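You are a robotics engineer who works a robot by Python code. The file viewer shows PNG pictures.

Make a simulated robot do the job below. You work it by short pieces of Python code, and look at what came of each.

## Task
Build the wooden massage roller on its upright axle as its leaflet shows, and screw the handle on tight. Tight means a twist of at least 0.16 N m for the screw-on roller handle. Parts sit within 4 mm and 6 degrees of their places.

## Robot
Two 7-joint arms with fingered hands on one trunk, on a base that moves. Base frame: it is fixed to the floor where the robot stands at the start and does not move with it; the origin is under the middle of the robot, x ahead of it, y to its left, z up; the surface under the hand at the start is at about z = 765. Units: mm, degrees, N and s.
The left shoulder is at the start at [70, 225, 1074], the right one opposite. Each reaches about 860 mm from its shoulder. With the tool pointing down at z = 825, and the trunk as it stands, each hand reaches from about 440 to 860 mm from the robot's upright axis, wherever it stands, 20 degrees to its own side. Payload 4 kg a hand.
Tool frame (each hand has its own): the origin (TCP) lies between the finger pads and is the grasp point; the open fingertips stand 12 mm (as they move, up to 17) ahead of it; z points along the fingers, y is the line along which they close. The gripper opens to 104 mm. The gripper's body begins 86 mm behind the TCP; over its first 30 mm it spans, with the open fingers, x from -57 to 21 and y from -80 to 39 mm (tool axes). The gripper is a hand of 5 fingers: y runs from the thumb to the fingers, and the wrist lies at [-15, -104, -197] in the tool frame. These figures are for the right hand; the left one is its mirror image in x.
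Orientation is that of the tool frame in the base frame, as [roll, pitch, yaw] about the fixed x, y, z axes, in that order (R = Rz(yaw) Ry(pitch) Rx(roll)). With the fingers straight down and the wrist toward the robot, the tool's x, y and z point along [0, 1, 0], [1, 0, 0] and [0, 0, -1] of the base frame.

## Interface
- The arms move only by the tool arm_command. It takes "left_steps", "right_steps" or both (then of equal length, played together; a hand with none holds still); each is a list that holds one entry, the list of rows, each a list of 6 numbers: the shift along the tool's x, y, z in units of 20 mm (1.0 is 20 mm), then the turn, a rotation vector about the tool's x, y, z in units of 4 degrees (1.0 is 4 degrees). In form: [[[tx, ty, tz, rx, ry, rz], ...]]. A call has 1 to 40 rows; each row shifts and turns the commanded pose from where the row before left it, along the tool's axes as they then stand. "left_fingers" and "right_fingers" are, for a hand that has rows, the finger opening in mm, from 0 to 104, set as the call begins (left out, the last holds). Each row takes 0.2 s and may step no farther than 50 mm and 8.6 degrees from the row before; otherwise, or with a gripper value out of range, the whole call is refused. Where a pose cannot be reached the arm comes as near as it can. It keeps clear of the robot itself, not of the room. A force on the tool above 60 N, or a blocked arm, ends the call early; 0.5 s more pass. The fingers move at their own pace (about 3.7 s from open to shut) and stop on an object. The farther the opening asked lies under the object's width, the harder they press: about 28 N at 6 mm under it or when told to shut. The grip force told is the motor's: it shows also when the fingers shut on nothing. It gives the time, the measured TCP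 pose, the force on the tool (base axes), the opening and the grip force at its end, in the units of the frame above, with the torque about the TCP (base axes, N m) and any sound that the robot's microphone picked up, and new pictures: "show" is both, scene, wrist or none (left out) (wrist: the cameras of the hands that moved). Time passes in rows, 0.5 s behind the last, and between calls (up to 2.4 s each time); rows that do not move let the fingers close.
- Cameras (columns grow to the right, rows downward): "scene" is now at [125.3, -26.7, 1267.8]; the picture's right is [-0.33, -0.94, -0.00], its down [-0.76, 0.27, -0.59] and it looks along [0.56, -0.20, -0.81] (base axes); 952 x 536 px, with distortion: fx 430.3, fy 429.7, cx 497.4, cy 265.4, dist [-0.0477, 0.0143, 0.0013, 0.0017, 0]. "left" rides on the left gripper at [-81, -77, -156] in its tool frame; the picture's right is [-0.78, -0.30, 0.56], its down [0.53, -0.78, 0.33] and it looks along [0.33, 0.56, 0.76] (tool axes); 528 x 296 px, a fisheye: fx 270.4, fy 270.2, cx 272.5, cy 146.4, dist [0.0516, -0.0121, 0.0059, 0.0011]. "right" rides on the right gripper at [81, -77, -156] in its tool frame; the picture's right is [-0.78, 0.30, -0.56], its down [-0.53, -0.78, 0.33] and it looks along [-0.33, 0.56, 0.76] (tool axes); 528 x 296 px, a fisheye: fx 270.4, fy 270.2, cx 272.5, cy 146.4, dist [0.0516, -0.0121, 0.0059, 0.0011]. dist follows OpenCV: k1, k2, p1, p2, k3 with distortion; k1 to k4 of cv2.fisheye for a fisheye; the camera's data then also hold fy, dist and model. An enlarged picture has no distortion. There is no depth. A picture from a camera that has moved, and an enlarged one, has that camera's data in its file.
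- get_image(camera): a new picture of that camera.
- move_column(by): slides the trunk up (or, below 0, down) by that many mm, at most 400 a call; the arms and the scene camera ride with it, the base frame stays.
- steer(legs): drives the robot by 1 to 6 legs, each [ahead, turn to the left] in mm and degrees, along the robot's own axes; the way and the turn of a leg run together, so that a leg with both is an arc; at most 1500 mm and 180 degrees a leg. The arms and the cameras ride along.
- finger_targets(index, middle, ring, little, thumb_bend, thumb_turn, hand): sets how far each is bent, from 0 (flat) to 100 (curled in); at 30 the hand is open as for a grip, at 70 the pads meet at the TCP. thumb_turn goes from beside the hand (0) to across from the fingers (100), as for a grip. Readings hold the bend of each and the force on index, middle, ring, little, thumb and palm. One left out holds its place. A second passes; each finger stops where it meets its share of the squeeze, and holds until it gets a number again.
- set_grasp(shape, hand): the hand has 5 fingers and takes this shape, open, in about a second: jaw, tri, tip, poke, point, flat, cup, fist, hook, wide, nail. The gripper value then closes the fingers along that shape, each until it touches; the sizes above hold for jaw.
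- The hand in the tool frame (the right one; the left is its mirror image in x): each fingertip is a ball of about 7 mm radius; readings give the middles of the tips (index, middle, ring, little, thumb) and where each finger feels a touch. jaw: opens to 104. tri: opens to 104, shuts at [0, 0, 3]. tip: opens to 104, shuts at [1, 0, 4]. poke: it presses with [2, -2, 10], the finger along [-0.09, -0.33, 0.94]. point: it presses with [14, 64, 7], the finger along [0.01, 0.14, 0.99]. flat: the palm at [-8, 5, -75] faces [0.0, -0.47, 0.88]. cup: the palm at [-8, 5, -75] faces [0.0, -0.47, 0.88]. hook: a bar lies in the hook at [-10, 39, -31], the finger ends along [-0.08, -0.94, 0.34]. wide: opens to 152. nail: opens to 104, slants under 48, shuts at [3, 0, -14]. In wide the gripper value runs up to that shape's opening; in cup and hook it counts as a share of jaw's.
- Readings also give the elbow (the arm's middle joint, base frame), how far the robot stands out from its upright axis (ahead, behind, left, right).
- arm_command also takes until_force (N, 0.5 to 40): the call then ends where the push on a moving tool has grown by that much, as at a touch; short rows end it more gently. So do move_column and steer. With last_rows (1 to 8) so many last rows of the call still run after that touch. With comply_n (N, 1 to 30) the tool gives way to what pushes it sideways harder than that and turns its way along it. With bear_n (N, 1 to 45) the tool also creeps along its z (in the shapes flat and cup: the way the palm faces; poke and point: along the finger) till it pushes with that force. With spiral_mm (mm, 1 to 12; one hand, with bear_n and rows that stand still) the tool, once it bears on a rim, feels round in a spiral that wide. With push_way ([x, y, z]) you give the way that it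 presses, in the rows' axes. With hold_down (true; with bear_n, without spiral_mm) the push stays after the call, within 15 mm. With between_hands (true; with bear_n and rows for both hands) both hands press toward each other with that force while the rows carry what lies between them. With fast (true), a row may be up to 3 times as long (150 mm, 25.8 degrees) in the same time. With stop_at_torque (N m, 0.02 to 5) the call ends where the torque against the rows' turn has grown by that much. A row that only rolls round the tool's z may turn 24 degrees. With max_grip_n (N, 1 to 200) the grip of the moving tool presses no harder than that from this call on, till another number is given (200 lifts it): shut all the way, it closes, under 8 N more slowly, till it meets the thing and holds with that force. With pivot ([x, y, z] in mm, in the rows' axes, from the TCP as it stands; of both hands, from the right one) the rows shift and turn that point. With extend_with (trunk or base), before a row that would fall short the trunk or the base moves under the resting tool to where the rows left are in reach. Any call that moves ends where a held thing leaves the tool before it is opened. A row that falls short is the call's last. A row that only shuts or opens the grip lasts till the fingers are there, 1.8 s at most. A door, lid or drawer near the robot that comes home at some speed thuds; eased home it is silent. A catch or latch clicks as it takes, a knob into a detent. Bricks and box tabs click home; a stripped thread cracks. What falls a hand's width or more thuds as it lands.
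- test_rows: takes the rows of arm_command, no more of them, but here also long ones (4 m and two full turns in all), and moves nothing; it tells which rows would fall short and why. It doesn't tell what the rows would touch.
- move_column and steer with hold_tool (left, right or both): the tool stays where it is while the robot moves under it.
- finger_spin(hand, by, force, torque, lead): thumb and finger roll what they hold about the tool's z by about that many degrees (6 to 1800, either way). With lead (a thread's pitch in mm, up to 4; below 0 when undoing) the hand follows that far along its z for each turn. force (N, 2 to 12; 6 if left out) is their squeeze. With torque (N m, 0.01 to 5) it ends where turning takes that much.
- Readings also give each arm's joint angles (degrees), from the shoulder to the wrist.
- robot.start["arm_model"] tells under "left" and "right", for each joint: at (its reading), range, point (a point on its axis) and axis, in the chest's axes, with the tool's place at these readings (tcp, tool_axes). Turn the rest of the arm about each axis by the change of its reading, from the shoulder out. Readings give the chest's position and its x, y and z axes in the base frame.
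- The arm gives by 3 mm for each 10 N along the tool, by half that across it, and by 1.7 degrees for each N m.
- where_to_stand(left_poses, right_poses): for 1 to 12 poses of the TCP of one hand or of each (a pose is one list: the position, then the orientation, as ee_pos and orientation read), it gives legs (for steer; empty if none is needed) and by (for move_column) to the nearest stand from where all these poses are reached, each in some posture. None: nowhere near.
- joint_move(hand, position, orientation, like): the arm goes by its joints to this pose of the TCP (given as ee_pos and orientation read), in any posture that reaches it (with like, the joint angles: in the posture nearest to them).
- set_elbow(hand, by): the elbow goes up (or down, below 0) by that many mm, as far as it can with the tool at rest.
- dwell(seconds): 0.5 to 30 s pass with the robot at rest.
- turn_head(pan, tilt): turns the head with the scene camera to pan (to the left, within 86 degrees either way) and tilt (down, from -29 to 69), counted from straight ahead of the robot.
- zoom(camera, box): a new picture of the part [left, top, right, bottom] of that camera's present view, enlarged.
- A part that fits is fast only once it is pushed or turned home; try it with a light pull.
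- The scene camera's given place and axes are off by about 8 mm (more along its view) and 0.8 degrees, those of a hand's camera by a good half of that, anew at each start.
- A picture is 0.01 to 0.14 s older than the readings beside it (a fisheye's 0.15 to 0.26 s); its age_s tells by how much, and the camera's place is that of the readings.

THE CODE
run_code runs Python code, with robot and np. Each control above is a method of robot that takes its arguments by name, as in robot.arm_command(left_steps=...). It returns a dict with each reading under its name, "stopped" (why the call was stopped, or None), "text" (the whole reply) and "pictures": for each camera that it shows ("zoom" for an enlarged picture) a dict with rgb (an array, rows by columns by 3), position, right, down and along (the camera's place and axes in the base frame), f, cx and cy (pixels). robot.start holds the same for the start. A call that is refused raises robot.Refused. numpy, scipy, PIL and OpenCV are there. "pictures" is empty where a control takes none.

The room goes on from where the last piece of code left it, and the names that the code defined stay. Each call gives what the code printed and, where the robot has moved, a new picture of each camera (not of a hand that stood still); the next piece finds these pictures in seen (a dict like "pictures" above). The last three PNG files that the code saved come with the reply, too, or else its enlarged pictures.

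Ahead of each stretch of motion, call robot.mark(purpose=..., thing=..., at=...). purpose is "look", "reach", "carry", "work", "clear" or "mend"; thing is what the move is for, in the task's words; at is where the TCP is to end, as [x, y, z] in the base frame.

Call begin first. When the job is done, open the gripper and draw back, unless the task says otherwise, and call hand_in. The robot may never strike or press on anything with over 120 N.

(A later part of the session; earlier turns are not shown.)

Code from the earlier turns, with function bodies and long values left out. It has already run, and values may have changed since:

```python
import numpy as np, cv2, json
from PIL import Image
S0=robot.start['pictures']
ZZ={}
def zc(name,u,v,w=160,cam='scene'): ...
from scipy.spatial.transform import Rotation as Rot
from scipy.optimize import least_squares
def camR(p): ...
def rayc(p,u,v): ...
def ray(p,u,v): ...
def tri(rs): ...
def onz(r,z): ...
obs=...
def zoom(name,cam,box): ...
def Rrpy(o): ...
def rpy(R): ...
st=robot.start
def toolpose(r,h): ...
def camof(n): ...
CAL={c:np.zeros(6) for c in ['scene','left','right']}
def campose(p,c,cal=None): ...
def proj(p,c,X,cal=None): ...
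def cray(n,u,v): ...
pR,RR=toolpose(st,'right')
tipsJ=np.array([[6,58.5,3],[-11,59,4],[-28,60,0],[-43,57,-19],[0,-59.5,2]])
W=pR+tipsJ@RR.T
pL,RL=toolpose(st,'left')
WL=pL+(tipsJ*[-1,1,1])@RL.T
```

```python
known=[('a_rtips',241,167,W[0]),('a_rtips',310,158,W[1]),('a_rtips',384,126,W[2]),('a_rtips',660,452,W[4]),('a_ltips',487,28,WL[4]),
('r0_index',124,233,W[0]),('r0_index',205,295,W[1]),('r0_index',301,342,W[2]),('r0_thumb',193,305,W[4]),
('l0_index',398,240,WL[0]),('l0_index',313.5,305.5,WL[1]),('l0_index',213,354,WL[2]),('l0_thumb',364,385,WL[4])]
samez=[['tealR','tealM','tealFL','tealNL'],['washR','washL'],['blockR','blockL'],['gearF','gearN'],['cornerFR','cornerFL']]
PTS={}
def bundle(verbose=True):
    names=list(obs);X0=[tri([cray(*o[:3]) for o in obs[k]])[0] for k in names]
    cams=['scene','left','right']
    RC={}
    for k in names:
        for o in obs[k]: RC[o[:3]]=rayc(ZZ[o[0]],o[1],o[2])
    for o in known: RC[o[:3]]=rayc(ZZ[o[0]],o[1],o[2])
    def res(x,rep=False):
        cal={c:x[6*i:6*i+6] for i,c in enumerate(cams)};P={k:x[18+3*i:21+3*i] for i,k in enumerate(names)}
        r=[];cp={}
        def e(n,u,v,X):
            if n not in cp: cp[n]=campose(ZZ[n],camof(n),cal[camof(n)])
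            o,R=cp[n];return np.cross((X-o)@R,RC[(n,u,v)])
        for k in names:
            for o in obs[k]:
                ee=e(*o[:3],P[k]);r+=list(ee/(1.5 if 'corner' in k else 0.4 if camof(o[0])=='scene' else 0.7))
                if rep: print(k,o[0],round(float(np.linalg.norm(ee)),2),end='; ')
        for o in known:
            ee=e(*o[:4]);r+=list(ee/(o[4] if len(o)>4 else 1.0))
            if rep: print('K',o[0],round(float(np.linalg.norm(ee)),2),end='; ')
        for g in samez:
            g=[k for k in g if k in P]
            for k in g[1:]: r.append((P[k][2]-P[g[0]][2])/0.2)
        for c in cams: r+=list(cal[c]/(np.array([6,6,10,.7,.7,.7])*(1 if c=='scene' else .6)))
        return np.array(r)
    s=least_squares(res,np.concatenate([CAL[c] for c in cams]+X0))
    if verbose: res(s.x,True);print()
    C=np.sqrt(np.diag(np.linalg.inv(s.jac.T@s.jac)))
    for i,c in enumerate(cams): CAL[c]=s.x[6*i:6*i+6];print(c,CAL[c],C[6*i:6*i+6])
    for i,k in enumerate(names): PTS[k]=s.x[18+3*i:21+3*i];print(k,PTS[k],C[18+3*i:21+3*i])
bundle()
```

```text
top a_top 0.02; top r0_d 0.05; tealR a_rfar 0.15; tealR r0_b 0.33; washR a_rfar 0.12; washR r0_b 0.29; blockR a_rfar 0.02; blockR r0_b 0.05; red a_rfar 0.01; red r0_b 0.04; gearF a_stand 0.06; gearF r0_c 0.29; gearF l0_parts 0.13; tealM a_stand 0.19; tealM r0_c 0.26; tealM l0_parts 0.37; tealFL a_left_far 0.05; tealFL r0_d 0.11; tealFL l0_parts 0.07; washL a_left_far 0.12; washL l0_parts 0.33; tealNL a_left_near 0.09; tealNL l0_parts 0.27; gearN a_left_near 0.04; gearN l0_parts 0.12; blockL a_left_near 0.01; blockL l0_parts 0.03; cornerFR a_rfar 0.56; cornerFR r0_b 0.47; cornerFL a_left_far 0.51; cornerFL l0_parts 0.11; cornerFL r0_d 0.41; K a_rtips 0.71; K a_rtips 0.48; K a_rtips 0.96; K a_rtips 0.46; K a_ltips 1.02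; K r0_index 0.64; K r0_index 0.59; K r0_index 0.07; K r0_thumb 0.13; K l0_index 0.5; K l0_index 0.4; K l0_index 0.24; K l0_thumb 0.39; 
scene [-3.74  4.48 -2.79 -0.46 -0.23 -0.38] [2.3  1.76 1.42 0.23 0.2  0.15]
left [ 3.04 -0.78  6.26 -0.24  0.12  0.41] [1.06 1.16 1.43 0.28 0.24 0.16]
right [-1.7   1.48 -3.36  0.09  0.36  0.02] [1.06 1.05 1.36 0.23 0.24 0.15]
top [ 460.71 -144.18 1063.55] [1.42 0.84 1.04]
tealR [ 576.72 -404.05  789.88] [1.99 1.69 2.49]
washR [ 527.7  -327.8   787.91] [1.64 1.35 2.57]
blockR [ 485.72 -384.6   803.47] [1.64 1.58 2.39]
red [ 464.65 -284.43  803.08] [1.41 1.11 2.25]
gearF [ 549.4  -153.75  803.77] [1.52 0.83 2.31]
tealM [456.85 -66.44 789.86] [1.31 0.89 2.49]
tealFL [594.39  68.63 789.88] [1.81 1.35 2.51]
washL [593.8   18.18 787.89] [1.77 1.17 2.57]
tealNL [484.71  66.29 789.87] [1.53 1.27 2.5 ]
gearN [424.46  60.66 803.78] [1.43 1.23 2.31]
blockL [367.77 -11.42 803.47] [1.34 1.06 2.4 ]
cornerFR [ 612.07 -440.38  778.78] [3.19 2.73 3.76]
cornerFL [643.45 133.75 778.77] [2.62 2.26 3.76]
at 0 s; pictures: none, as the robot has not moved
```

```python
def at(n,u,v,z): return onz(cray(n,u,v),z)
def rad(n,pts,c): return [round(float(np.linalg.norm((at(n,u,v,c[2])-c)[:2])),2) for u,v in pts]
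def silh(n,u,v,c):
    o,d=cray(n,u,v);h=d[:2]/np.linalg.norm(d[:2]);w=np.array(c[:2])-o[:2]
    t=w@h;return round(float(h[0]*w[1]-h[1]*w[0]),2),round(float(o[2]+d[2]*t/np.linalg.norm(d[:2])),1)
print('teal',silh('a_stand',203,446,PTS['tealM']),silh('a_stand',283,445,PTS['tealM']),rad('a_stand',[(222,440),(263,437)],PTS['tealM']))
print('wash',rad('a_left_far',[(522,243),(623,228),(578,199),(550,237),(593,233)],PTS['washL']))
print('red',silh('a_rfar',234,455,PTS['red']),silh('a_rfar',451,462,PTS['red']),rad('a_rfar',[(328,429),(370,433)],PTS['red']))
gp=[(380,137),(437,145),(477,178),(490,229),(471,282),(423,328),(358,349),(295,338),(254,303),(246,251),(268,195),(317,155)]
G=np.array([at('a_left_near',u,v,803.8)-PTS['gearN'] for u,v in gp]);print('gearN',np.linalg.norm(G[:,:2],axis=1),np.degrees(np.arctan2(G[:,1],G[:,0]))%30, rad('a_left_near',[(343,243),(392,235),(461,252),(388,319)],PTS['gearN']))
gp=[(449,27),(403,33),(368,56),(351,88),(360,123),(488,37)]
G=np.array([at('a_stand',u,v,803.8)-PTS['gearF'] for u,v in gp]);print('gearF',np.linalg.norm(G[:,:2],axis=1),np.degrees(np.arctan2(G[:,1],G[:,0]))%30)
def edge(n,a,b,z,c):
    A=at(n,*a,z);B=at(n,*b,z);d=(B-A)[:2];d/=np.linalg.norm(d);w=(np.array(c)-A)[:2]
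    return round(float(np.degrees(np.arctan2(d[1],d[0]))),1),round(float(d[0]*w[1]-d[1]*w[0]),1)
print('blockL',edge('a_left_near',(655,314),(792,272),802.5,PTS['blockL']),edge('a_left_near',(640,340),(670,460),802,PTS['blockL']),edge('a_left_near',(705,507),(848,461),781,PTS['blockL']))
print('blockR',edge('a_rfar',(625,226),(727,277),802.5,PTS['blockR']),edge('a_rfar',(607,229),(551,291),802,PTS['blockR']),edge('a_rfar',(540,353),(642,407),781,PTS['blockR']))
T=PTS['top']
print('axle',[silh('a_top',u,v,T) for u,v in [(454,126),(489,126),(445,145),(497,145),(446,220),(496,220),(440,240),(501,240),(439,530),(495,530)]])
print('axle low',[silh('a_stand',u,v,T) for u,v in [(493,5),(536,5),(493,152),(531,152)]])
print('axle r',[silh('r0_d',u,v,T) for u,v in [(260,215),(318,225),(378,512),(412,505)]],[silh('r0_c',u,v,T) for u,v in [(279,265),(307,257)]])
print('stand corners',tri([cray('a_stand',692,330),cray('r0_c',322,389)]),tri([cray('a_stand',415,400),cray('r0_c',166,303)]),tri([cray('a_stand',606,124),cray('r0_c',419,296)]))
print(edge('a_stand',(440,516),(665,464),780,T),edge('a_stand',(435,400),(675,346),835,T),edge('a_stand',(470,314),(587,288),835,T))
print('handle top',tri([cray('a_handle',566,163),cray('r0_b',238,381)]))
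print('handle foot',[at('a_handle',u,v,780.3) for u,v in [(373,392),(392,432),(445,454),(485,441)]])
```

```text
teal (-10.87, 789.6) (10.51, 783.9) [5.59, 5.5]
wash [12.46, 13.13, 12.41, 5.37, 5.53]
red (-27.71, 785.3) (27.16, 802.6) [5.43, 5.45]
gearN [26.81 26.97 26.9  27.02 27.14 27.45 27.26 26.76 26.94 26.57 27.16 26.99] [16.07 16.68 17.04 16.55 17.72 17.73 17.91 16.94 17.31 17.55 16.36 16.89] [5.35, 5.37, 21.66, 21.51]
gearF [26.86 26.98 26.52 26.88 27.01 26.46] [6.72 7.27 8.03 8.55 9.79 9.35]
blockL (-89.3, -18.5) (-179.5, 19.6) (-89.4, 19.1)
blockR (-148.6, -18.6) (121.4, 19.3) (-148.5, 18.2)
axle [(-2.58, 1063.6), (2.71, 1063.6), (-3.93, 1060.5), (3.99, 1060.6), (-3.72, 1048.2), (4.1, 1048.3), (-4.64, 1044.8), (4.96, 1044.9), (-4.65, 989.6), (5.17, 989.7)]
axle low [(-4.73, 921.9), (5.11, 922.1), (-4.62, 872.3), (4.79, 872.5)]
axle r [(-4.82, 1046.0), (4.96, 1045.5), (-5.54, 900.1), (5.98, 903.6)] [(-5.4, 878.4), (5.81, 883.6)]
stand corners (array([ 422.2 , -180.53,  831.62]), [0.6, 0.6]) (array([ 425.07, -105.2 ,  833.47]), [1.6, 1.6]) (array([ 494.81, -183.67,  834.58]), [0.3, 0.3])
(-93.5, 41.0) (-93.4, 41.9) (-93.2, 18.0)
handle top (array([ 369.05, -351.14,  866.83]), [0.2, 0.2])
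handle foot [array([ 375.82, -338.57,  780.3 ]), array([ 364.3 , -336.74,  780.3 ]), array([ 354.85, -345.15,  780.3 ]), array([ 354.99, -356.01,  780.3 ])]
at 0 s; pictures: none, as the robot has not moved
```

```python
AM=st['arm_model']
def fk(h,q,chest=np.array([0.2,0.1,1073.2])):
    m=AM[h];R=np.eye(3);t=np.zeros(3);pts=[];axs=[]
    for i in range(7):
        p=np.array(m['point'][i]);a=np.array(m['axis'][i]);a=a/np.linalg.norm(a)
        pts.append(R@p+t+chest);axs.append(R@a)
        Ri=Rot.from_rotvec(a*np.radians(q[i]-m['at'][i])).as_matrix()
        t=t+R@(p-Ri@p);R=R@Ri
    return R@np.array(m['tcp'])+t+chest,R@np.array(m['tool_axes']).T,np.array(pts),np.array(axs)
def Rtool(h,az,tilt=0,pitch=0):
    # az: heading of tool y; tilt: lean of the hand toward its little finger side
    R0=np.array([[0,1,0],[1,0,0],[0,0,-1.]]).T
    s=1 if h=='right' else -1
    return Rot.from_euler('z',az,degrees=True).as_matrix()@R0@Rot.from_euler('x',pitch,degrees=True).as_matrix()@Rot.from_euler('y',s*tilt,degrees=True).as_matrix()
print(Rtool('right',30,30)@[-15,-104,-197],Rtool('left',-45,30)@[15,-104,-197])
def ik(h,p,R,H,q0):
    rg=np.array(AM[h]['range']);mid=rg.mean(1);hw=(rg[:,1]-rg[:,0])/2
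    def f(q):
        a,b,_,_=fk(h,q,np.array([0,0,H]))
        return np.concatenate([a-p,Rot.from_matrix(b@R.T).as_rotvec()*200,0.5*((q-mid)/hw)**3])
    s=least_squares(f,np.clip(q0,rg[:,0]+1,rg[:,1]-1),bounds=(rg[:,0],rg[:,1]),max_nfev=60)
    return s.x,np.linalg.norm(s.fun[:6]),fk(h,s.x,np.array([0,0,H]))[2][3]
for H in [1073,1200]:
  print('H',H)
  for h,p,az,tl in [('left',[461,-144,1085],-45,0),('left',[461,-144,1085],-45,22),('left',[461,-144,880],-45,22),('left',[594,18,785],-30,22),('left',[368,-11,790],0,22),('left',[368,-11,790],-90,22),
     ('right',[461,-144,1085],45,22),('right',[461,-144,1150],45,0),('right',[549,-154,790],80,22),('right',[577,-404,785],20,22),('right',[369,-351,850],30,0)]:
    q,e,el=ik(h,np.array(p),Rtool(h,az,tl),H,np.array([40,50,-20,90,60,-50,30.]))
    print(h,p,az,tl,q.round(0),round(e,1),el.round(0))
```

```text
[ -34.32 -148.55  163.11] [  5.3  152.37 163.11]
H 1073
left [461, -144, 1085] -45 0 [116.   7. -82.  90.  91. -73.  44.] 0.0 [ 366.  243. 1219.]
left [461, -144, 1085] -45 22 [104.  12. -73.  89.  97. -68.  44.] 0.0 [ 386.  277. 1156.]
left [461, -144, 880] -45 22 [ 78.  15. -78.  99.  71. -58.  46.] 0.0 [ 387.  292. 1008.]
left [594, 18, 785] -30 22 [ 57.  27. -59.  86.  67. -58.  24.] 0.0 [328. 362. 918.]
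left [368, -11, 790] 0 22 [ 52.  31. -81. 138.  19. -91. 102.] 0.0 [303. 376. 894.]
left [368, -11, 790] -90 22 [ 60.  30. -72. 105.  97. -70. -17.] 0.0 [328. 374. 930.]
right [461, -144, 1085] 45 22 [ 84.  49. -45. 104. 107. -89.  22.] 0.0 [ 299. -463. 1061.]
right [461, -144, 1150] 45 0 [102.  44. -53. 104.  99. -97.  20.] 0.0 [ 311. -442. 1139.]
right [549, -154, 790] 80 22 [ 67.  35. -67.  66. 111. -83. -48.] 0.0 [ 333. -397.  971.]
right [577, -404, 785] 20 22 [ 40.  59. -31.  72.  96. -67. -19.] 0.0 [ 199. -501.  946.]
right [369, -351, 850] 30 0 [ 51. 106. -64. 133.  90. -38.  -1.] 0.0 [  16. -546. 1128.]
H 1200
left [461, -144, 1085] -45 0 [101.   8. -87. 100.  73. -68.  53.] 0.0 [ 393.  251. 1266.]
left [461, -144, 1085] -45 22 [ 89.  15. -78.  98.  81. -61.  47.] 0.0 [ 394.  291. 1198.]
left [461, -144, 880] -45 22 [ 56.  13. -74.  94.  56. -56.  36.] 0.0 [ 344.  282. 1024.]
left [594, 18, 785] -30 22 [ 46.  22. -58.  73.  64. -47.  11.] 0.0 [301. 333. 990.]
left [368, -11, 790] 0 22 [  7.  23. -55. 124.  -5. -72.  70.] 0.0 [117. 341. 894.]
left [368, -11, 790] -90 22 [ 40.  25. -64.  93.  84. -71. -31.] 0.0 [275. 346. 971.]
right [461, -144, 1085] 45 22 [ 68.  56. -50. 113. 100. -74.  15.] 0.0 [ 257. -490. 1138.]
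right [461, -144, 1150] 45 0 [ 86.  52. -55. 119.  89. -84.  22.] 0.0 [ 286. -475. 1195.]
right [549, -154, 790] 80 22 [ 56.  26. -62.  50. 103. -80. -62.] 0.0 [ 326. -355. 1037.]
right [577, -404, 785] 20 22 [ 32.  47. -25.  57.  91. -62. -34.] 0.0 [ 209. -460. 1014.]
right [369, -351, 850] 30 0 [ 14.  97. -53. 126.  58. -19.  19.] 0.0 [  75. -554. 1229.]
at 0 s; pictures: none, as the robot has not moved
```

```python
from scipy.spatial.transform import Slerp
LAST=dict(st);LOG=[]
def upd(r,hs=('left','right'),pr=True):
    LAST.update(r);LOG.append({k:v for k,v in r.items() if k!='pictures'})
    if pr:
        print('t',r.get('time_s'),'stopped:',r['stopped'],{k:r[k] for k in r if k not in st and k!='pictures'})
        for h in hs:
            print(' ',h,r[h+'_ee_pos'],r[h+'_orientation'],'F',r[h+'_wrist_force'],'T',r[h+'_ft_torque'],'w',r[h+'_width'],'g',r[h+'_grasp_force'],'ff',r[h+'_finger forces'])
            print('   tips',r[h+'_fingertips'],'q',r[h+'_joint angles'],'chest',r['chest position'][2])
    return r
def cur(h): return toolpose(LAST,h)
def dense(poses,blend):
    P=[np.array(p,float) for p,_ in poses];R0=poses[0][1]
    V=[Rot.from_matrix(R@R0.T).as_rotvec() for _,R in poses]
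    X=[np.concatenate([p,v]) for p,v in zip(P,V)];out=[X[0]]
    def line(a,b): return [a+(b-a)*t for t in np.linspace(0,1,40)[1:]]
    for i in range(1,len(X)-1):
        b=blend[i-1] if np.ndim(blend) else blend
        l0=np.linalg.norm(P[i]-P[i-1])+1e-6;l1=np.linalg.norm(P[i+1]-P[i])+1e-6
        a=X[i]+(X[i-1]-X[i])*min(.5 if i>1 else .8,b/l0);c=X[i]+(X[i+1]-X[i])*min(.5 if i<len(X)-2 else .8,b/l1)
        out+=line(out[-1],a);out+=[(1-t)**2*a+2*t*(1-t)*X[i]+t*t*c for t in np.linspace(0,1,30)[1:]]
    out+=line(out[-1],X[-1]);return np.array(out),R0
def plan(h,wps,v=32,w=7,blend=50,v0=.25,v1=.2,start=None,acc=.25):
    s0=start or cur(h);X,R0=dense([s0]+[(p,R) for p,R in wps],blend)
    d=np.diff(X,axis=0);e=np.maximum(np.linalg.norm(d[:,:3],axis=1)/v,np.degrees(np.linalg.norm(d[:,3:],axis=1))/w)+1e-9
    s=np.concatenate([[0],np.cumsum(e)]);n=1
    while True:
        i=np.arange(n);sp=np.minimum(1,np.minimum(v0+acc*i,v1+acc*(n-1-i)))
        if sp.sum()>=s[-1]: break
        n+=1
    ss=np.cumsum(sp)/sp.sum()*s[-1]
    Y=np.array([np.interp(ss,s,X[:,j]) for j in range(6)]).T
    return [s0]+[(y[:3],Rot.from_rotvec(y[3:]).as_matrix()@R0) for y in Y]
def torows(ps):
    return [[float(x) for x in np.concatenate([Ra.T@(pb-pa)/20,np.degrees(Rot.from_matrix(Ra.T@Rb).as_rotvec())/4])] for (pa,Ra),(pb,Rb) in zip(ps[:-1],ps[1:])]
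def run(plans,fingers={},still=0,**kw):
    rows={h:torows(p) for h,p in plans.items()};n=max(len(r) for r in rows.values())+still
    a={}
    for h in rows:
        a[h+'_steps']=[rows[h]+[[0.]*6]*(n-len(rows[h]))]
        if h in fingers: a[h+'_fingers']=float(fingers[h])
    print('rows',n)
    return upd(robot.arm_command(**a,**kw),tuple(plans))
def mark(p,t,a): robot.mark(purpose=p,thing=t,at=[round(float(x),1) for x in a])
o,R=campose(S0['scene'],'scene');print('leaflet foot',[onz((o,R@rayc(S0['scene'],u,v)),772) for u,v in [(346,146),(576,141)]])
mark('reach','brass washer',[593.8,18.2,784])
r=upd(robot.set_grasp(shape='nail',hand='left'),('left',));print(r['text'])
```

```text
leaflet foot [array([801.36,  33.84, 772.  ]), array([ 678.05, -363.25,  772.  ])]
t 0.9 stopped: None {}
  left [605.9, 29.7, 1113.7] [179.9, -0.1, 90.1] F [-0.6, 0.3, 0.3] T [0.03, -0.01, 0.0] w 103.3 g 0.0 ff [0.0, 0.0, 0.0, 0.0, 0.0, 0.0]
   tips [[0.1, 57.2, 3.2], [9.5, -3.3, -42.7], [24.1, -8.8, -51.2], [36.6, -10.1, -56.1], [-0.5, -59.6, 1.8]] q [89.8, 3.9, -41.1, 77.1, 37.8, -115.2, 43.6] chest 1073.2
time_s: 0.9
left_ee_pos: [605.9, 29.7, 1113.7]
left_orientation: [179.9, -0.1, 90.1]
left_wrist_force: [-0.6, 0.3, 0.3]
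left_ft_torque: [0.03, -0.01, 0.0]
left_width: 103.3
left_grasp_force: 0.0
left_shape: nail
left_bend: [31.0, 90.0, 92.0, 92.0, 30.0, 97.0]
left_finger forces: [0.0, 0.0, 0.0, 0.0, 0.0, 0.0]
left_fingertips: [[0.1, 57.2, 3.2], [9.5, -3.3, -42.7], [24.1, -8.8, -51.2], [36.6, -10.1, -56.1], [-0.5, -59.6, 1.8]]
left_joint angles: [89.8, 3.9, -41.1, 77.1, 37.8, -115.2, 43.6]
left_elbow: [401.4, 234.5, 1086.8]
right_ee_pos: [429.8, -365.3, 1059.1]
right_orientation: [-179.9, -0.1, 90.1]
right_wrist_force: [-0.1, -0.7, -0.1]
right_ft_torque: [0.02, 0.0, 0.01]
right_width: 103.9
right_grasp_force: 0.1
right_shape: jaw
right_bend: [30.0, 30.0, 30.0, 30.0, 30.0, 97.0]
right_finger forces: [0.0, 0.1, 0.0, 0.1, 0.0, 0.0]
right_fingertips: [[6.0, 57.9, 3.2], [-10.8, 59.4, 4.3], [-28.6, 59.0, 0.4], [-42.7, 57.6, -19.5], [0.3, -58.5, 1.8]]
right_joint angles: [16.2, 122.3, 0.9, 121.0, 107.5, -56.5, 32.1]
right_elbow: [40.6, -501.6, 1250.4]
trunk travel left (down, up): [-569.0, 371.0]
robot x, y, heading: [1.3, 5.9, 0.1]
stands out: [674.0, 270.0, 308.0, 584.0]
chest position: [0.1, 0.1, 1073.2]
chest axes: [[1.0, 0.0, -0.0001], [0.0, 1.0, 0.0002], [0.0001, -0.0002, 1.0]]
head pan, tilt: [-19.4, 53.6]
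at 1 s; pictures: scene
```

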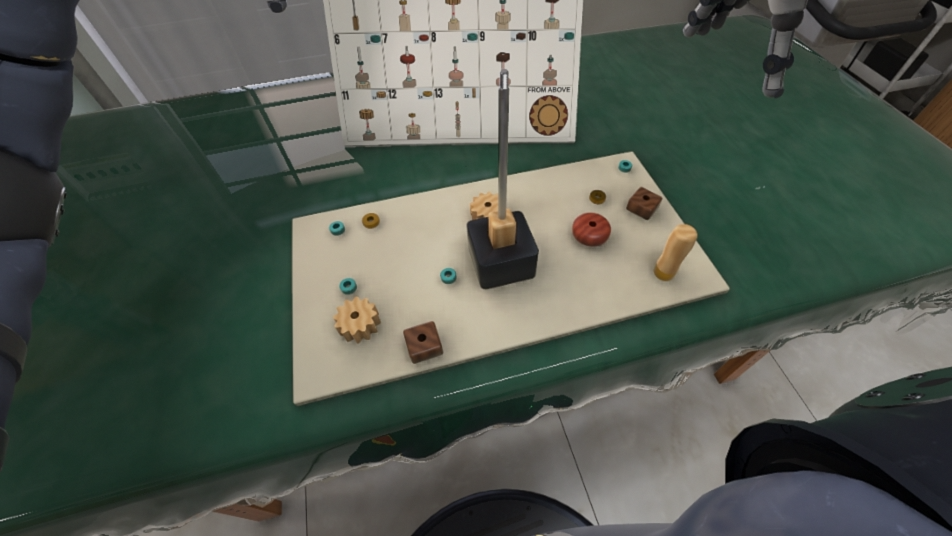

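```python
r=upd(robot.set_grasp(shape='tip',hand='left'),('left',))
MAT=779.8
GP={'left':np.array([-0.5,0,4.]),'right':np.array([0.5,0,4.])}
def gpose(h,c,az,tilt=25,pitch=0,g=None):
    R=Rtool(h,az,tilt,pitch);return np.array(c,float)-R@(GP[h] if g is None else g),R
pl=plan('left',[gpose('left',[593.8,18.2,MAT+7.5+28],-45)])
print(robot.test_rows(left_steps=[torows(pl)])['text'])
r=run({'left':pl},{'left':40})
zc('b_1',365,200,160)
pc=robot.get_image(camera='left')['pictures']['left']
u,v=proj(pc,'left',PTS['washL']+[0,0,12]);print(u,v)
zoom('l1','left',[u-60,v-60,u+60,v+60])
```

```text
t 1.8 stopped: None {}
  left [605.9, 29.6, 1113.7] [179.9, -0.1, 90.0] F [-0.2, -0.1, -0.6] T [-0.02, -0.02, 0.02] w 103.9 g 0.0 ff [0.0, 0.0, 0.0, 0.0, 0.0, 0.0]
   tips [[0.1, 58.0, 1.9], [9.2, -3.2, -47.3], [25.3, -7.7, -54.6], [36.3, -8.9, -60.8], [-0.5, -59.2, 1.8]] q [89.8, 3.9, -41.1, 77.1, 37.8, -115.2, 43.6] chest 1073.2
every row is in reach
left fingertips at the last pose, as now bent (base frame): [[636.0, -22.0, 818.0], [613.0, 42.0, 859.0], [622.0, 58.0, 859.0], [631.0, 67.0, 860.0], [552.0, 61.0, 818.0]]
rows 13
t 4.8 stopped: None {"left joints allow a turn about the tool's z of": [60.0, -140.0]}
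  left [596.2, 19.9, 819.1] [-180.0, 25.1, 45.4] F [-0.3, -0.4, -0.3] T [0.01, 0.0, -0.01] w 39.2 g 0.1 ff [0.0, 0.0, 0.1, 0.1, 0.0, 0.0]
   tips [[-0.3, 26.8, 3.8], [9.3, -4.5, -47.8], [25.4, -6.9, -54.6], [36.0, -7.9, -62.2], [-0.2, -27.9, 3.6]] q [53.8, 17.8, -40.1, 75.6, 72.2, -76.0, -1.2] chest 1073.3
277.79031893096754 205.66204990873834
at 5 s; pictures: scene, left, 033_zoom.png, 035_zoom.png
```

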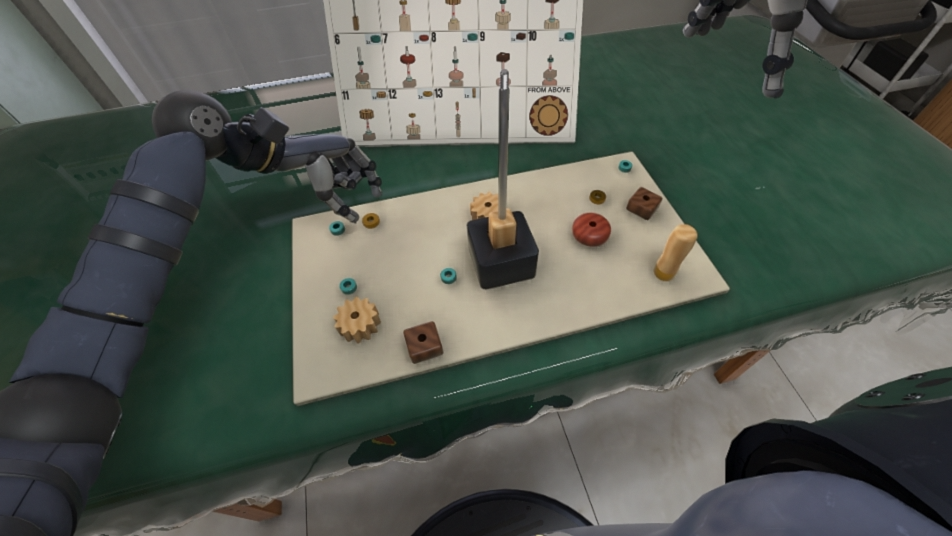

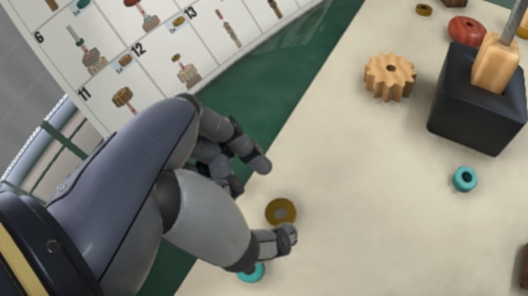

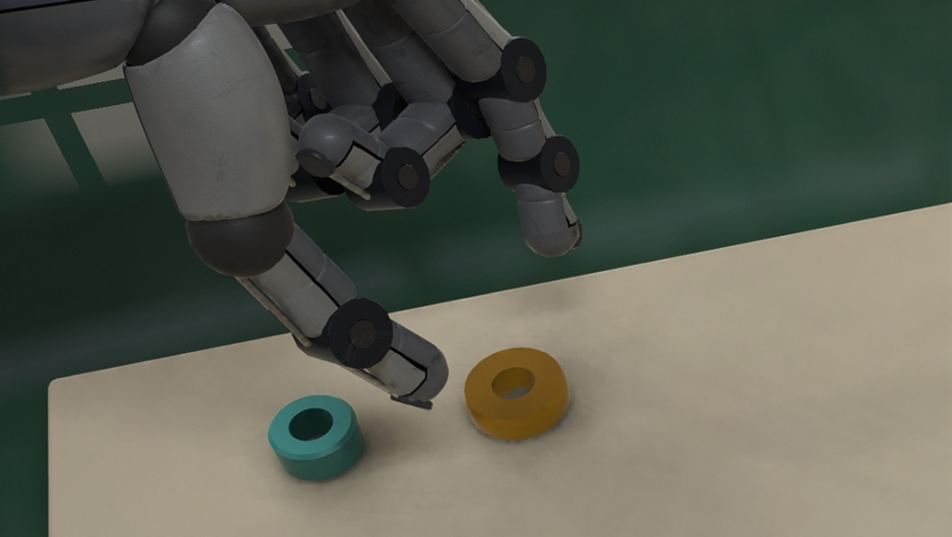

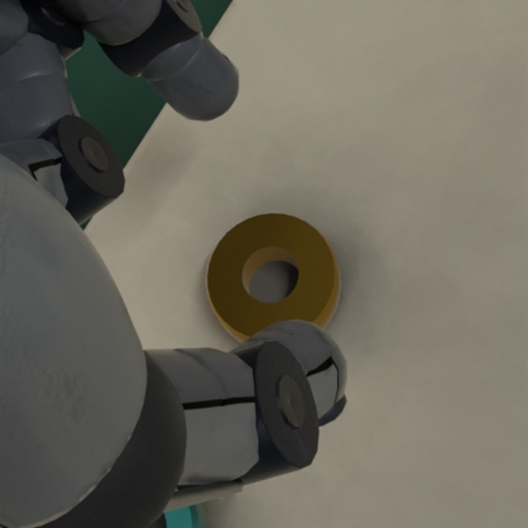

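```python
def zat(name,cam,X,w):
    pc=robot.get_image(camera=cam)['pictures'][cam];u,v=proj(pc,cam,np.array(X,float))
    if cam=='scene':
        h=w*536/952;v=min(max(v,h/2),536-h/2);return zc(name,u,v,w)
    u=min(max(u,w/2),528-w/2);v=min(max(v,w/2),296-w/2)
    return zoom(name,cam,[u-w/2,v-w/2,u+w/2,v+w/2])
def tw(h,t): p,R=cur(h);return p+R@np.array(t,float)
ti,tt=tw('left',[-0.3,26.8,3.8]),tw('left',[-0.2,-27.7,3.4]);print(ti,tt)
for n in ['b_1','l1']: print(n,proj(ZZ[n],camof(n),np.array([ti,tt,PTS['washL']])))
print(tri([cray('b_1',549,228),cray('l1',207,88)]),tri([cray('b_1',416,372),cray('l1',300,366)]),tri([cray('b_1',513,383),cray('l1',270,275)]))
zat('l1_g','left',PTS['gearF'],70);zat('l1_t','left',PTS['tealM'],60)
print(proj(ZZ['l1_g'],'left',PTS['gearF']),proj(ZZ['l1_t'],'left',PTS['tealM']),ZZ['l1_g']['f'],ZZ['l1_t']['f'])
print(ZZ['b_1']['position'],ZZ['b_1']['along'],ZZ['l1']['position'],cur('left')[1].T@(ZZ['l1']['position']-cur('left')[0]), RL.T@(S0['left']['position']-pL))
```

```text
[613.96  -0.26 815.79] [575.34  38.19 816.11]
b_1 [[547.2  234.14]
 [414.79 377.19]
 [513.43 382.03]]
l1 [[194.43  85.39]
 [291.41 371.1 ]
 [270.79 267.81]]
(array([610.7 ,  -0.36, 819.53]), [1.2, 1.2]) (array([573.79,  37.35, 819.19]), [0.1, 0.1]) (array([593.75,  18.85, 787.26]), [0.5, 0.5])
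[236.49 286.31] [234.48 251.73] 1521.2 1383.1
[ 125.3  -26.5 1268. ] [ 0.56 -0.2  -0.81] [535.2  70.  996.2] [ -81.61  -78.61 -157.34] [ -79.33  -76.53 -156.57]
at 5 s; pictures: 038_zoom.png, 040_zoom.png
```

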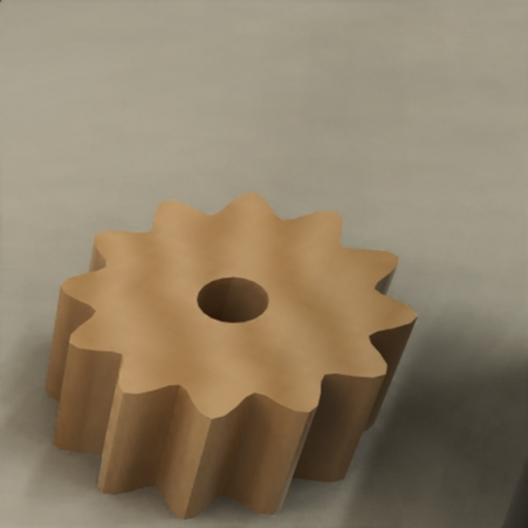

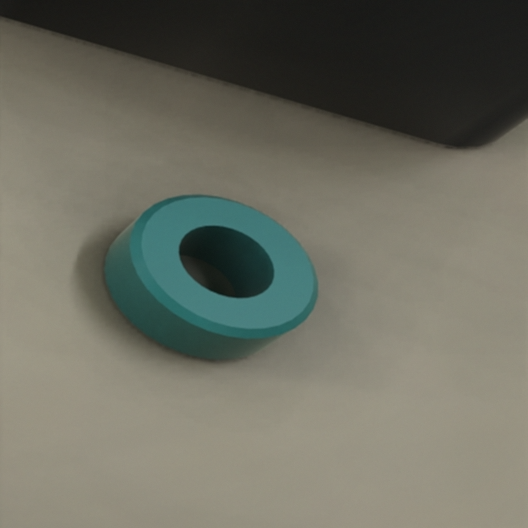

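```python
np.set_printoptions(precision=4)
print(RL.T@camR(S0['left']),cur('left')[1].T@camR(ZZ['l1']),RR.T@camR(S0['right']),sep='\n')
np.set_printoptions(precision=2)
Mx=np.diag([-1,1,1.])
Mr=Rot.from_matrix([Mx@RL.T@camR(S0['left'])@Mx,Mx@cur('left')[1].T@camR(ZZ['l1'])@Mx,RR.T@camR(S0['right'])]).mean().as_matrix()
MNT={'right':(np.array([81,-77,-156.]),Mr),'left':(np.array([-81,-77,-156.]),Mx@Mr@Mx)}
def toolfromcam(p,h):
    R=camR(p)@MNT[h][1].T;return np.array(p['position'])-R@MNT[h][0],R
for p,h in [(S0['left'],'left'),(S0['right'],'right'),(ZZ['l1'],'left')]:
    a,b=toolfromcam(p,h);print(a,rpy(b))
a,b=toolfromcam(S0['right'],'right');W=a+tipsJ@b.T
a,b=toolfromcam(S0['left'],'left');WL=a+(tipsJ*[-1,1,1])@b.T
a,b=toolfromcam(ZZ['l1'],'left');ti=a+b@[-0.3,26.8,3.8];tt=a+b@[-0.2,-27.7,3.4]
known=[('a_rtips',241,167,W[0]),('a_rtips',310,158,W[1]),('a_rtips',384,126,W[2]),('a_rtips',660,452,W[4]),('a_ltips',487,28,WL[4]),
('r0_index',124,233,W[0]),('r0_index',205,295,W[1]),('r0_index',301,342,W[2]),('r0_thumb',193,305,W[4]),
('l0_index',398,240,WL[0]),('l0_index',313.5,305.5,WL[1]),('l0_index',213,354,WL[2]),('l0_thumb',364,385,WL[4]),
('b_1',549,228,ti,.7),('b_1',416,372,tt,.7),('l1',207,88,ti,.5),('l1',300,366,tt,.5)]
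obs['washL'].append(('l1',270,275));obs['gearF'].append(('l1_g',232.5,299.5));obs['tealM'].append(('l1_t',226,261.5))
bundle()
print(ti,tt,tri([cray('b_1',549,228),cray('l1',207,88)]),tri([cray('b_1',416,372),cray('l1',300,366)]),tri([cray('b_1',513,383),cray('l1',270,275)]))
```

```text
[[-0.7768  0.5336  0.3345]
 [-0.2956 -0.7779  0.5545]
 [ 0.5561  0.3319  0.762 ]]
[[-0.7753  0.537   0.3325]
 [-0.2984 -0.7755  0.5564]
 [ 0.5566  0.3321  0.7615]]
[[-0.776  -0.5341 -0.3355]
 [ 0.294  -0.7769  0.5567]
 [-0.558   0.3333  0.7599]]
[ 606.07   31.28 1114.13] [179.97  -0.06  90.08]
[ 428.43 -364.52 1058.22] [-180.     -0.05   90.02]
[595.    20.78 820.62] [179.96  25.11  45.23]
top a_top 0.06; top r0_d 0.19; tealR a_rfar 0.14; tealR r0_b 0.31; washR a_rfar 0.15; washR r0_b 0.34; blockR a_rfar 0.03; blockR r0_b 0.08; red a_rfar 0.04; red r0_b 0.13; gearF a_stand 0.15; gearF r0_c 0.19; gearF l0_parts 0.18; gearF l1_g 0.3; tealM a_stand 0.19; tealM r0_c 0.15; tealM l0_parts 0.39; tealM l1_t 0.19; tealFL a_left_far 0.06; tealFL r0_d 0.02; tealFL l0_parts 0.16; washL a_left_far 0.12; washL l0_parts 0.37; washL l1 0.06; tealNL a_left_near 0.1; tealNL l0_parts 0.32; gearN a_left_near 0.07; gearN l0_parts 0.21; blockL a_left_near 0.03; blockL l0_parts 0.1; cornerFR a_rfar 0.54; cornerFR r0_b 0.44; cornerFL a_left_far 0.43; cornerFL l0_parts 0.05; cornerFL r0_d 0.36; K a_rtips 0.67; K a_rtips 0.43; K a_rtips 0.94; K a_rtips 0.6; K a_ltips 0.77; K r0_index 0.8; K r0_index 0.71; K r0_index 0.11; K r0_thumb 0.14; K l0_index 0.44; K l0_index 0.45; K l0_index 0.13; K l0_thumb 1.24; K b_1 0.27; K b_1 0.18; K l1 0.88; K l1 0.74; 
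scene [-4.25  5.89 -4.37 -0.5  -0.29 -0.29] [2.13 1.61 0.8  0.17 0.18 0.11]
left [ 2.28  0.6   4.77 -0.   -0.06  0.45] [0.6  0.69 1.1  0.15 0.14 0.14]
right [-3.06  2.27 -3.68  0.08  0.4   0.16] [1.   1.02 1.33 0.21 0.19 0.11]
top [ 460.2  -143.35 1062.9 ] [1.33 0.81 0.96]
tealR [ 576.66 -403.94  787.51] [1.38 0.97 0.88]
washR [ 527.63 -327.39  785.49] [1.1  0.8  1.05]
blockR [ 485.22 -384.26  801.29] [1.25 1.   1.19]
red [ 464.22 -283.71  800.99] [1.13 0.82 1.49]
gearF [ 549.85 -152.73  801.59] [0.76 0.52 0.88]
tealM [457.01 -64.83 787.5 ] [0.61 0.59 0.87]
tealFL [595.67  70.98 787.51] [0.83 0.56 0.9 ]
washL [594.98  20.22 785.47] [0.74 0.46 1.05]
tealNL [485.23  68.72 787.52] [0.8  0.61 0.9 ]
gearN [424.54  63.04 801.6 ] [0.81 0.71 0.89]
blockL [367.42  -9.43 801.29] [0.76 0.82 1.19]
cornerFR [ 612.35 -440.66  776.02] [2.56 2.04 2.42]
cornerFL [645.47 136.74 776.02] [1.76 1.51 2.42]
[612.7    0.57 817.33] [574.18  39.12 817.61] (array([611.89,   0.92, 817.99]), [0.5, 0.5]) (array([574.69,  38.99, 817.42]), [0.4, 0.4]) (array([594.97,  20.31, 785.23]), [0.1, 0.1])
at 5 s; pictures: none, as the robot has not moved
```

```python
MAT=777.5
def rel(h,ds,start=None):
    p,R=start or cur(h);out=[(p,R)]
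    for d in ds: p=p+np.array(d,float);out.append((p,R))
    return out
mark('reach','brass washer',[596.5,21.5,788.5])
r=run({'left':rel('left',[[.5,.2,-5],[.5,.2,-5],[.4,.1,-5],[0,0,-5],[0,0,-4],[0,0,-3],[0,0,-2]]+[[0,0,-.8]]*7)},until_force=2)
zat('b_2','scene',PTS['washL']+[0,0,12],120)
zat('l2','left',PTS['washL'],100);print(toolfromcam(ZZ['l2'],'left')[0])
```

```text
rows 14
t 7.7 stopped: stopped in row 12 (left hand): the force on the tool changed by as much as was asked; the commanded pose now lies on the row's line, as far along as the tool got {'left_touch': [None, None, None, None, [6.0, -30.3, 11.3]], "left joints allow a turn about the tool's z of": [60.0, -140.0], 'stopped in row 12 (left hand)': "the force on the tool changed by as much as was asked; the commanded pose now lies on the row's line, as far along as the tool got"}
  left [595.2, 20.2, 790.3] [179.9, 25.0, 45.3] F [-0.3, 0.1, 1.2] T [0.03, 0.0, -0.01] w 39.5 g 0.0 ff [0.0, 0.0, 0.1, 0.0, 0.7, 0.0]
   tips [[-0.3, 26.8, 3.8], [9.3, -4.5, -47.8], [25.4, -6.9, -54.6], [36.0, -7.9, -62.2], [-0.2, -27.9, 3.6]] q [51.5, 17.4, -40.6, 73.6, 71.4, -73.4, -4.0] chest 1073.3
[596.89  21.26 788.96]
at 8 s; pictures: scene, left, 043_zoom.png, 045_zoom.png
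```

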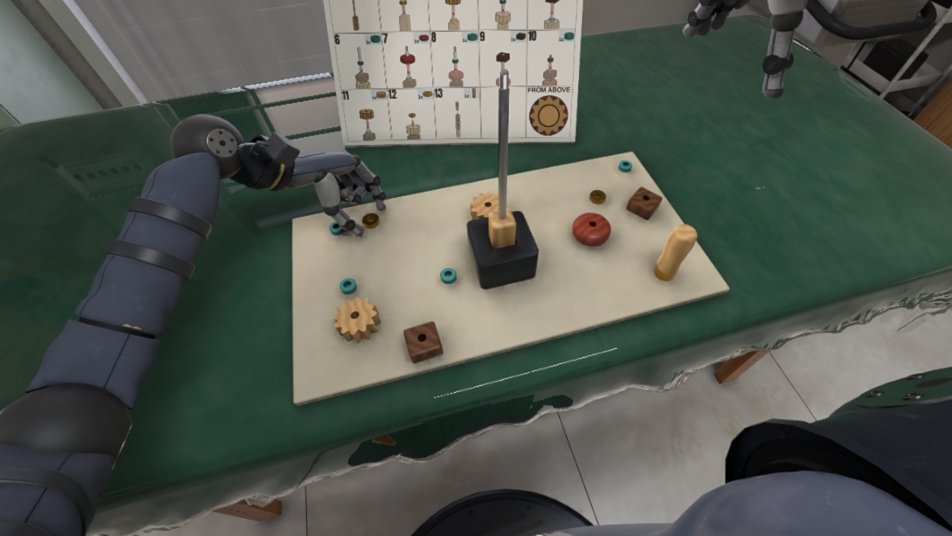

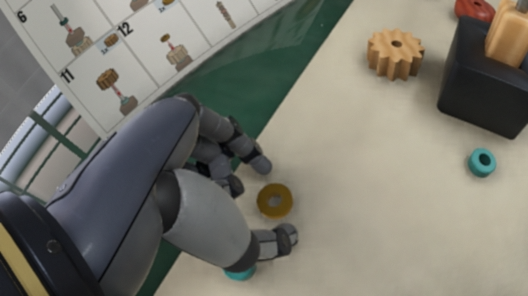

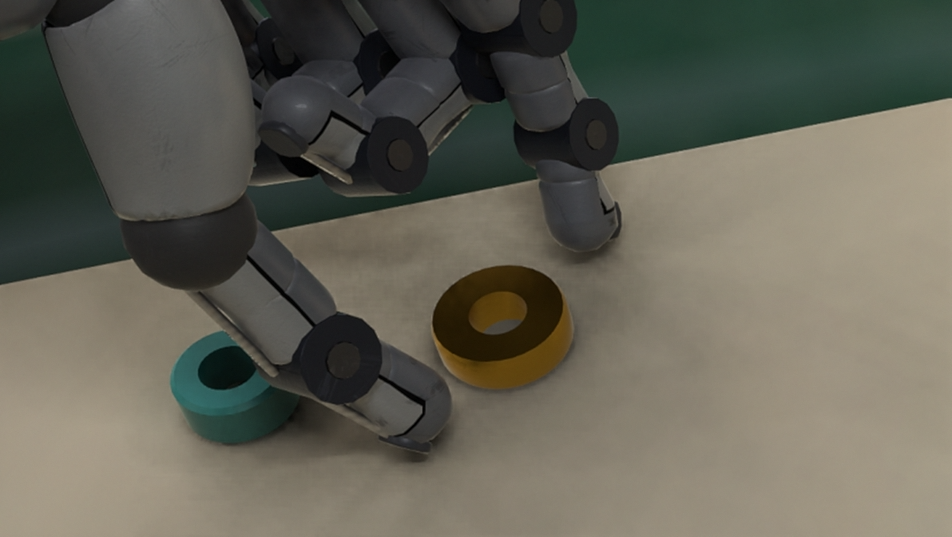

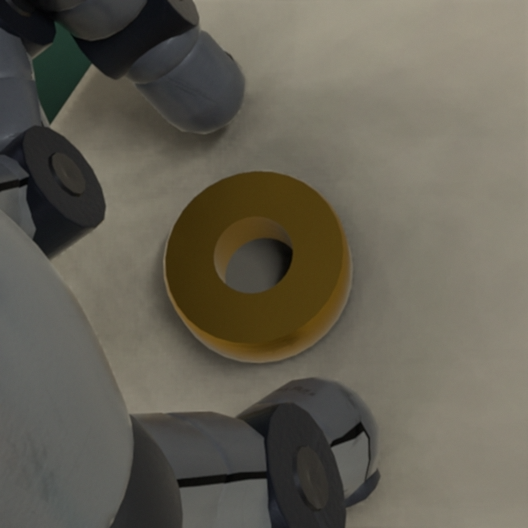

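```python
def cur(h):
    pc=robot.get_image(camera=h)['pictures'][h];return toolfromcam(pc,h)
def down(h): return [float(x) for x in cur(h)[1].T@[0,0,-1]]
Z6=[0.]*6
r=upd(robot.arm_command(left_steps=[[Z6]],left_fingers=0,max_grip_n=6,bear_n=3,push_way=down('left')),('left',))
zat('b_3','scene',PTS['washL']+[0,0,12],120)
zat('l3','left',PTS['washL'],100);print(cur('left')[0])
```

```text
t 9.7 stopped: None {'left_touch': [[-0.7, 11.2, 5.6], None, None, None, [0.5, -15.5, 6.8]], "left joints allow a turn about the tool's z of": [60.0, -140.0]}
  left [595.1, 20.3, 790.2] [179.7, 25.0, 45.3] F [0.2, -0.1, 4.0] T [-0.02, 0.03, 0.01] w 20.4 g 5.2 ff [5.6, 0.0, 0.0, 0.0, 6.5, 0.0]
   tips [[-1.3, 16.4, 4.6], [9.2, -3.0, -54.6], [24.0, -7.6, -63.0], [36.3, -7.2, -68.0], [-1.3, -18.7, 2.8]] q [51.3, 17.5, -40.5, 73.7, 71.4, -73.2, -4.1] chest 1073.4
[597.13  21.28 789.61]
at 10 s; pictures: scene, left, 050_zoom.png, 052_zoom.png
```

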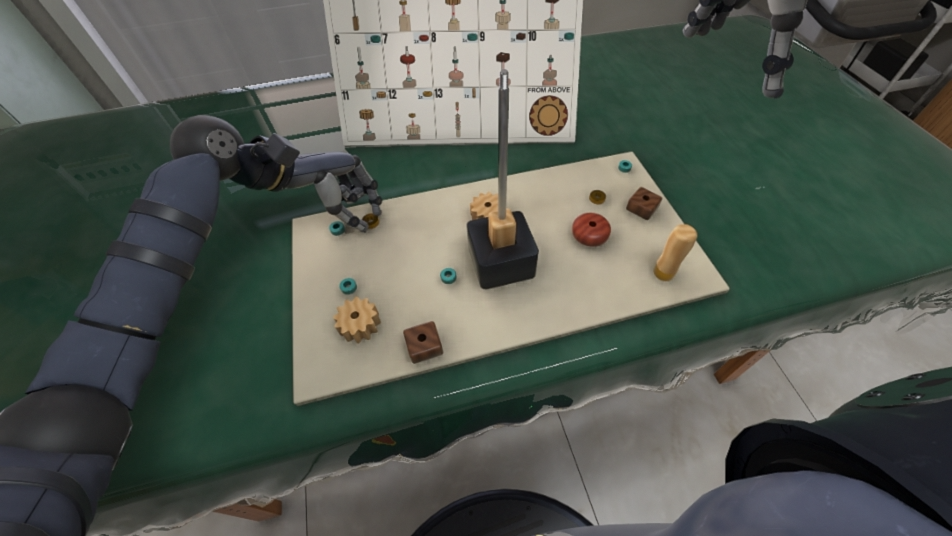

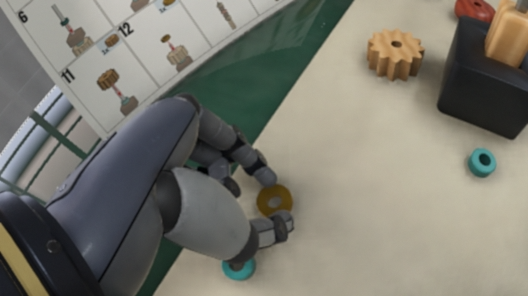

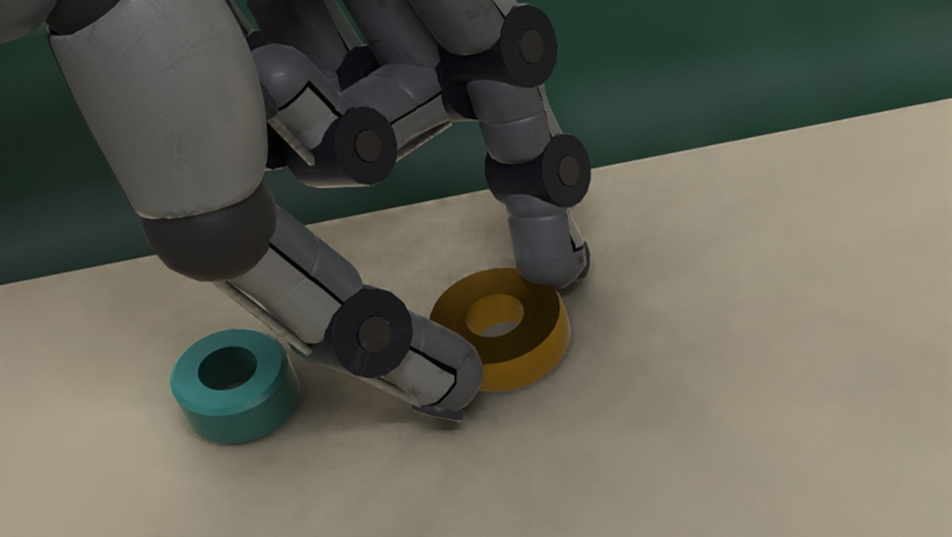

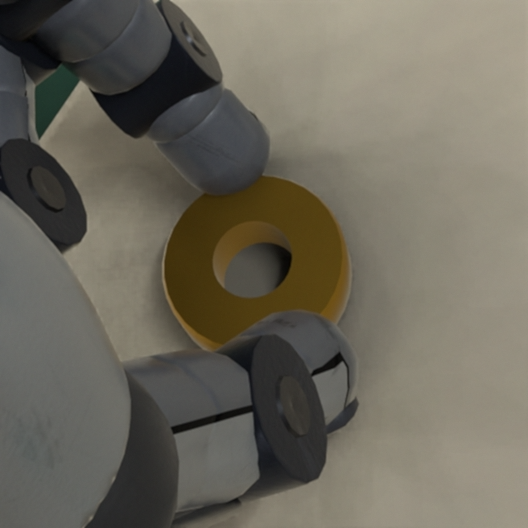

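```python
I=tri([cray('b_3',546,251),cray('l3',222,148)]);Th=tri([cray('b_3',441,376),cray('l3',303,368)]);Wc=tri([cray('b_3',494.5,315),cray('l3',252,259)])
print(I,Th,Wc);U=Rtool('left',-45)
print(U.T@(I[0]-Wc[0]),U.T@(Th[0]-Wc[0]))
print(rad('l3',[(164,258),(342,258),(262,176),(213,262),(292,257)],Wc[0]),ZZ['l3']['f'],ZZ['b_3']['f'])
def circ(c,r,n=np.array([0,0,1.]),k=72):
    a=np.cross(n,[1,0,0]);a/=np.linalg.norm(a);b=np.cross(n,a);t=np.linspace(0,2*np.pi,k,endpoint=False)
    return np.array(c)+r*(np.outer(np.cos(t),a)+np.outer(np.sin(t),b))
def overlay(n,curves,scale=None,fn=None):
    im=ZZ[n]['rgb'].copy();scale=scale or (1.0 if im.shape[1]>600 else 1.6)
    im=cv2.resize(im,None,fx=scale,fy=scale,interpolation=cv2.INTER_CUBIC)
    cols=[(255,0,0),(0,255,0),(0,128,255),(255,0,255),(255,255,0)]
    for i,c in enumerate(curves):
        for u,v in proj(ZZ[n],camof(n),np.atleast_2d(c)):
            cv2.circle(im,(int(((u+.5)*scale-.5)*16),int(((v+.5)*scale-.5)*16)),12,cols[i%5],-1,cv2.LINE_AA,4)
    Image.fromarray(im).save(fn or f'ov_{n}.png')
def ball(n,c,r):
    o,_=campose(ZZ[n],camof(n));d=(c-o)/np.linalg.norm(c-o);return circ(c,r,d,40)
for n in ['b_3','l3']: overlay(n,[circ(Wc[0],12.5),circ(Wc[0],5.5),circ(Wc[0]-[0,0,8],12.5),ball(n,I[0],7),ball(n,Th[0],7.7)])
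```

```text
(array([607.75,   8.58, 785.77]), [0.1, 0.1]) (array([582.71,  32.69, 785.18]), [0.5, 0.5]) (array([596.84,  21.09, 783.03]), [0.0, 0.0])
[-1.13 16.56 -2.74] [ -1.79 -18.19  -2.15]
[12.75, 12.68, 12.66, 5.58, 5.67] 1350.4 3344.9
at 10 s; pictures: ov_b_3.png, ov_l3.png
```

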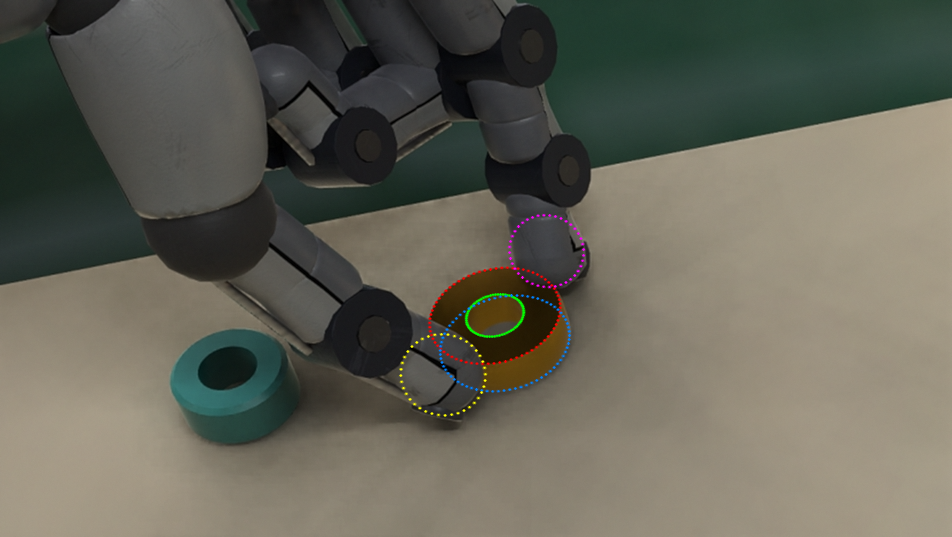

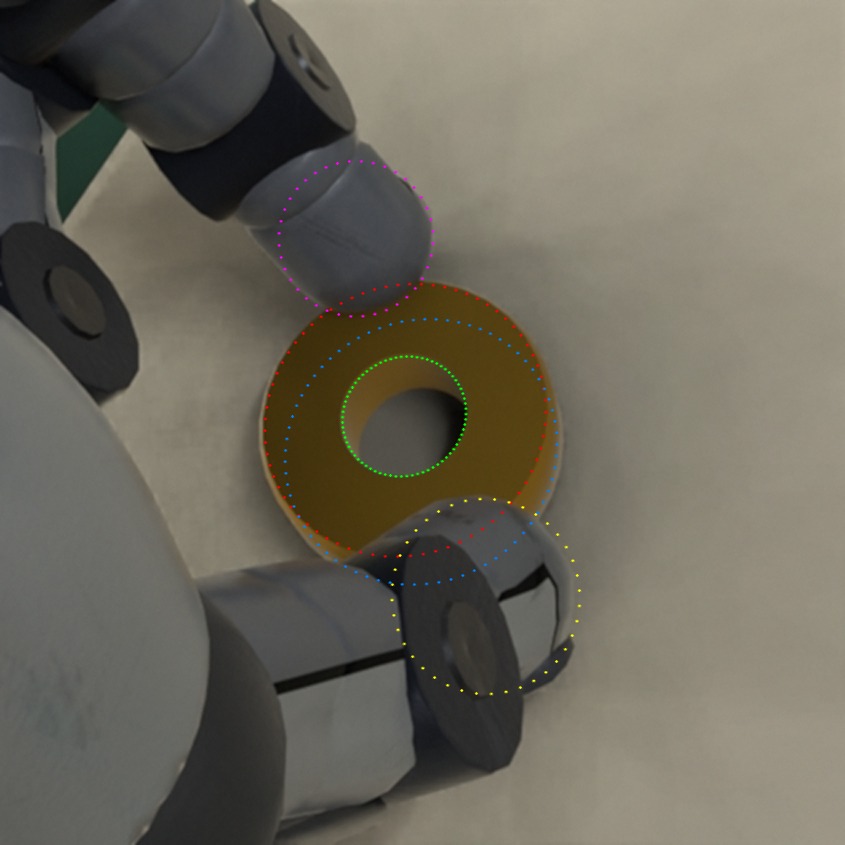

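```python
T=PTS['top'].copy()
mark('carry','brass washer',gpose('left',[T[0],T[1],880],-60)[0])
r=run({'left':rel('left',[[0,0,4],[0,0,8],[0,0,8]])})
zat('b_4','scene',PTS['washL']+[0,0,30],120)
zat('l4','left',PTS['washL']+[0,0,19],100);print(cur('left')[0])
```

```text
rows 3
t 10.7 stopped: stopped in row 3 (left hand): the held thing left the tool; the commanded pose is now the measured one {"left joints allow a turn about the tool's z of": [60.0, -140.0], 'stopped in row 3 (left hand)': 'the held thing left the tool; the commanded pose is now the measured one'}
  left [597.5, 20.9, 807.3] [-179.9, 24.9, 44.9] F [-1.0, -0.9, 1.0] T [-0.03, 0.02, -0.01] w 12.5 g 0.0 ff [0.1, 0.1, 0.1, 0.0, 0.1, 0.0]
   tips [[-1.1, 11.9, 4.1], [9.6, -4.7, -54.3], [24.7, -6.8, -60.5], [37.1, -6.5, -66.8], [0.4, -14.0, 2.7]] q [53.0, 17.6, -40.1, 74.5, 72.0, -75.3, -2.9] chest 1073.3
[596.65  21.89 806.96]
at 11 s; pictures: scene, left, 058_zoom.png, 060_zoom.png
```

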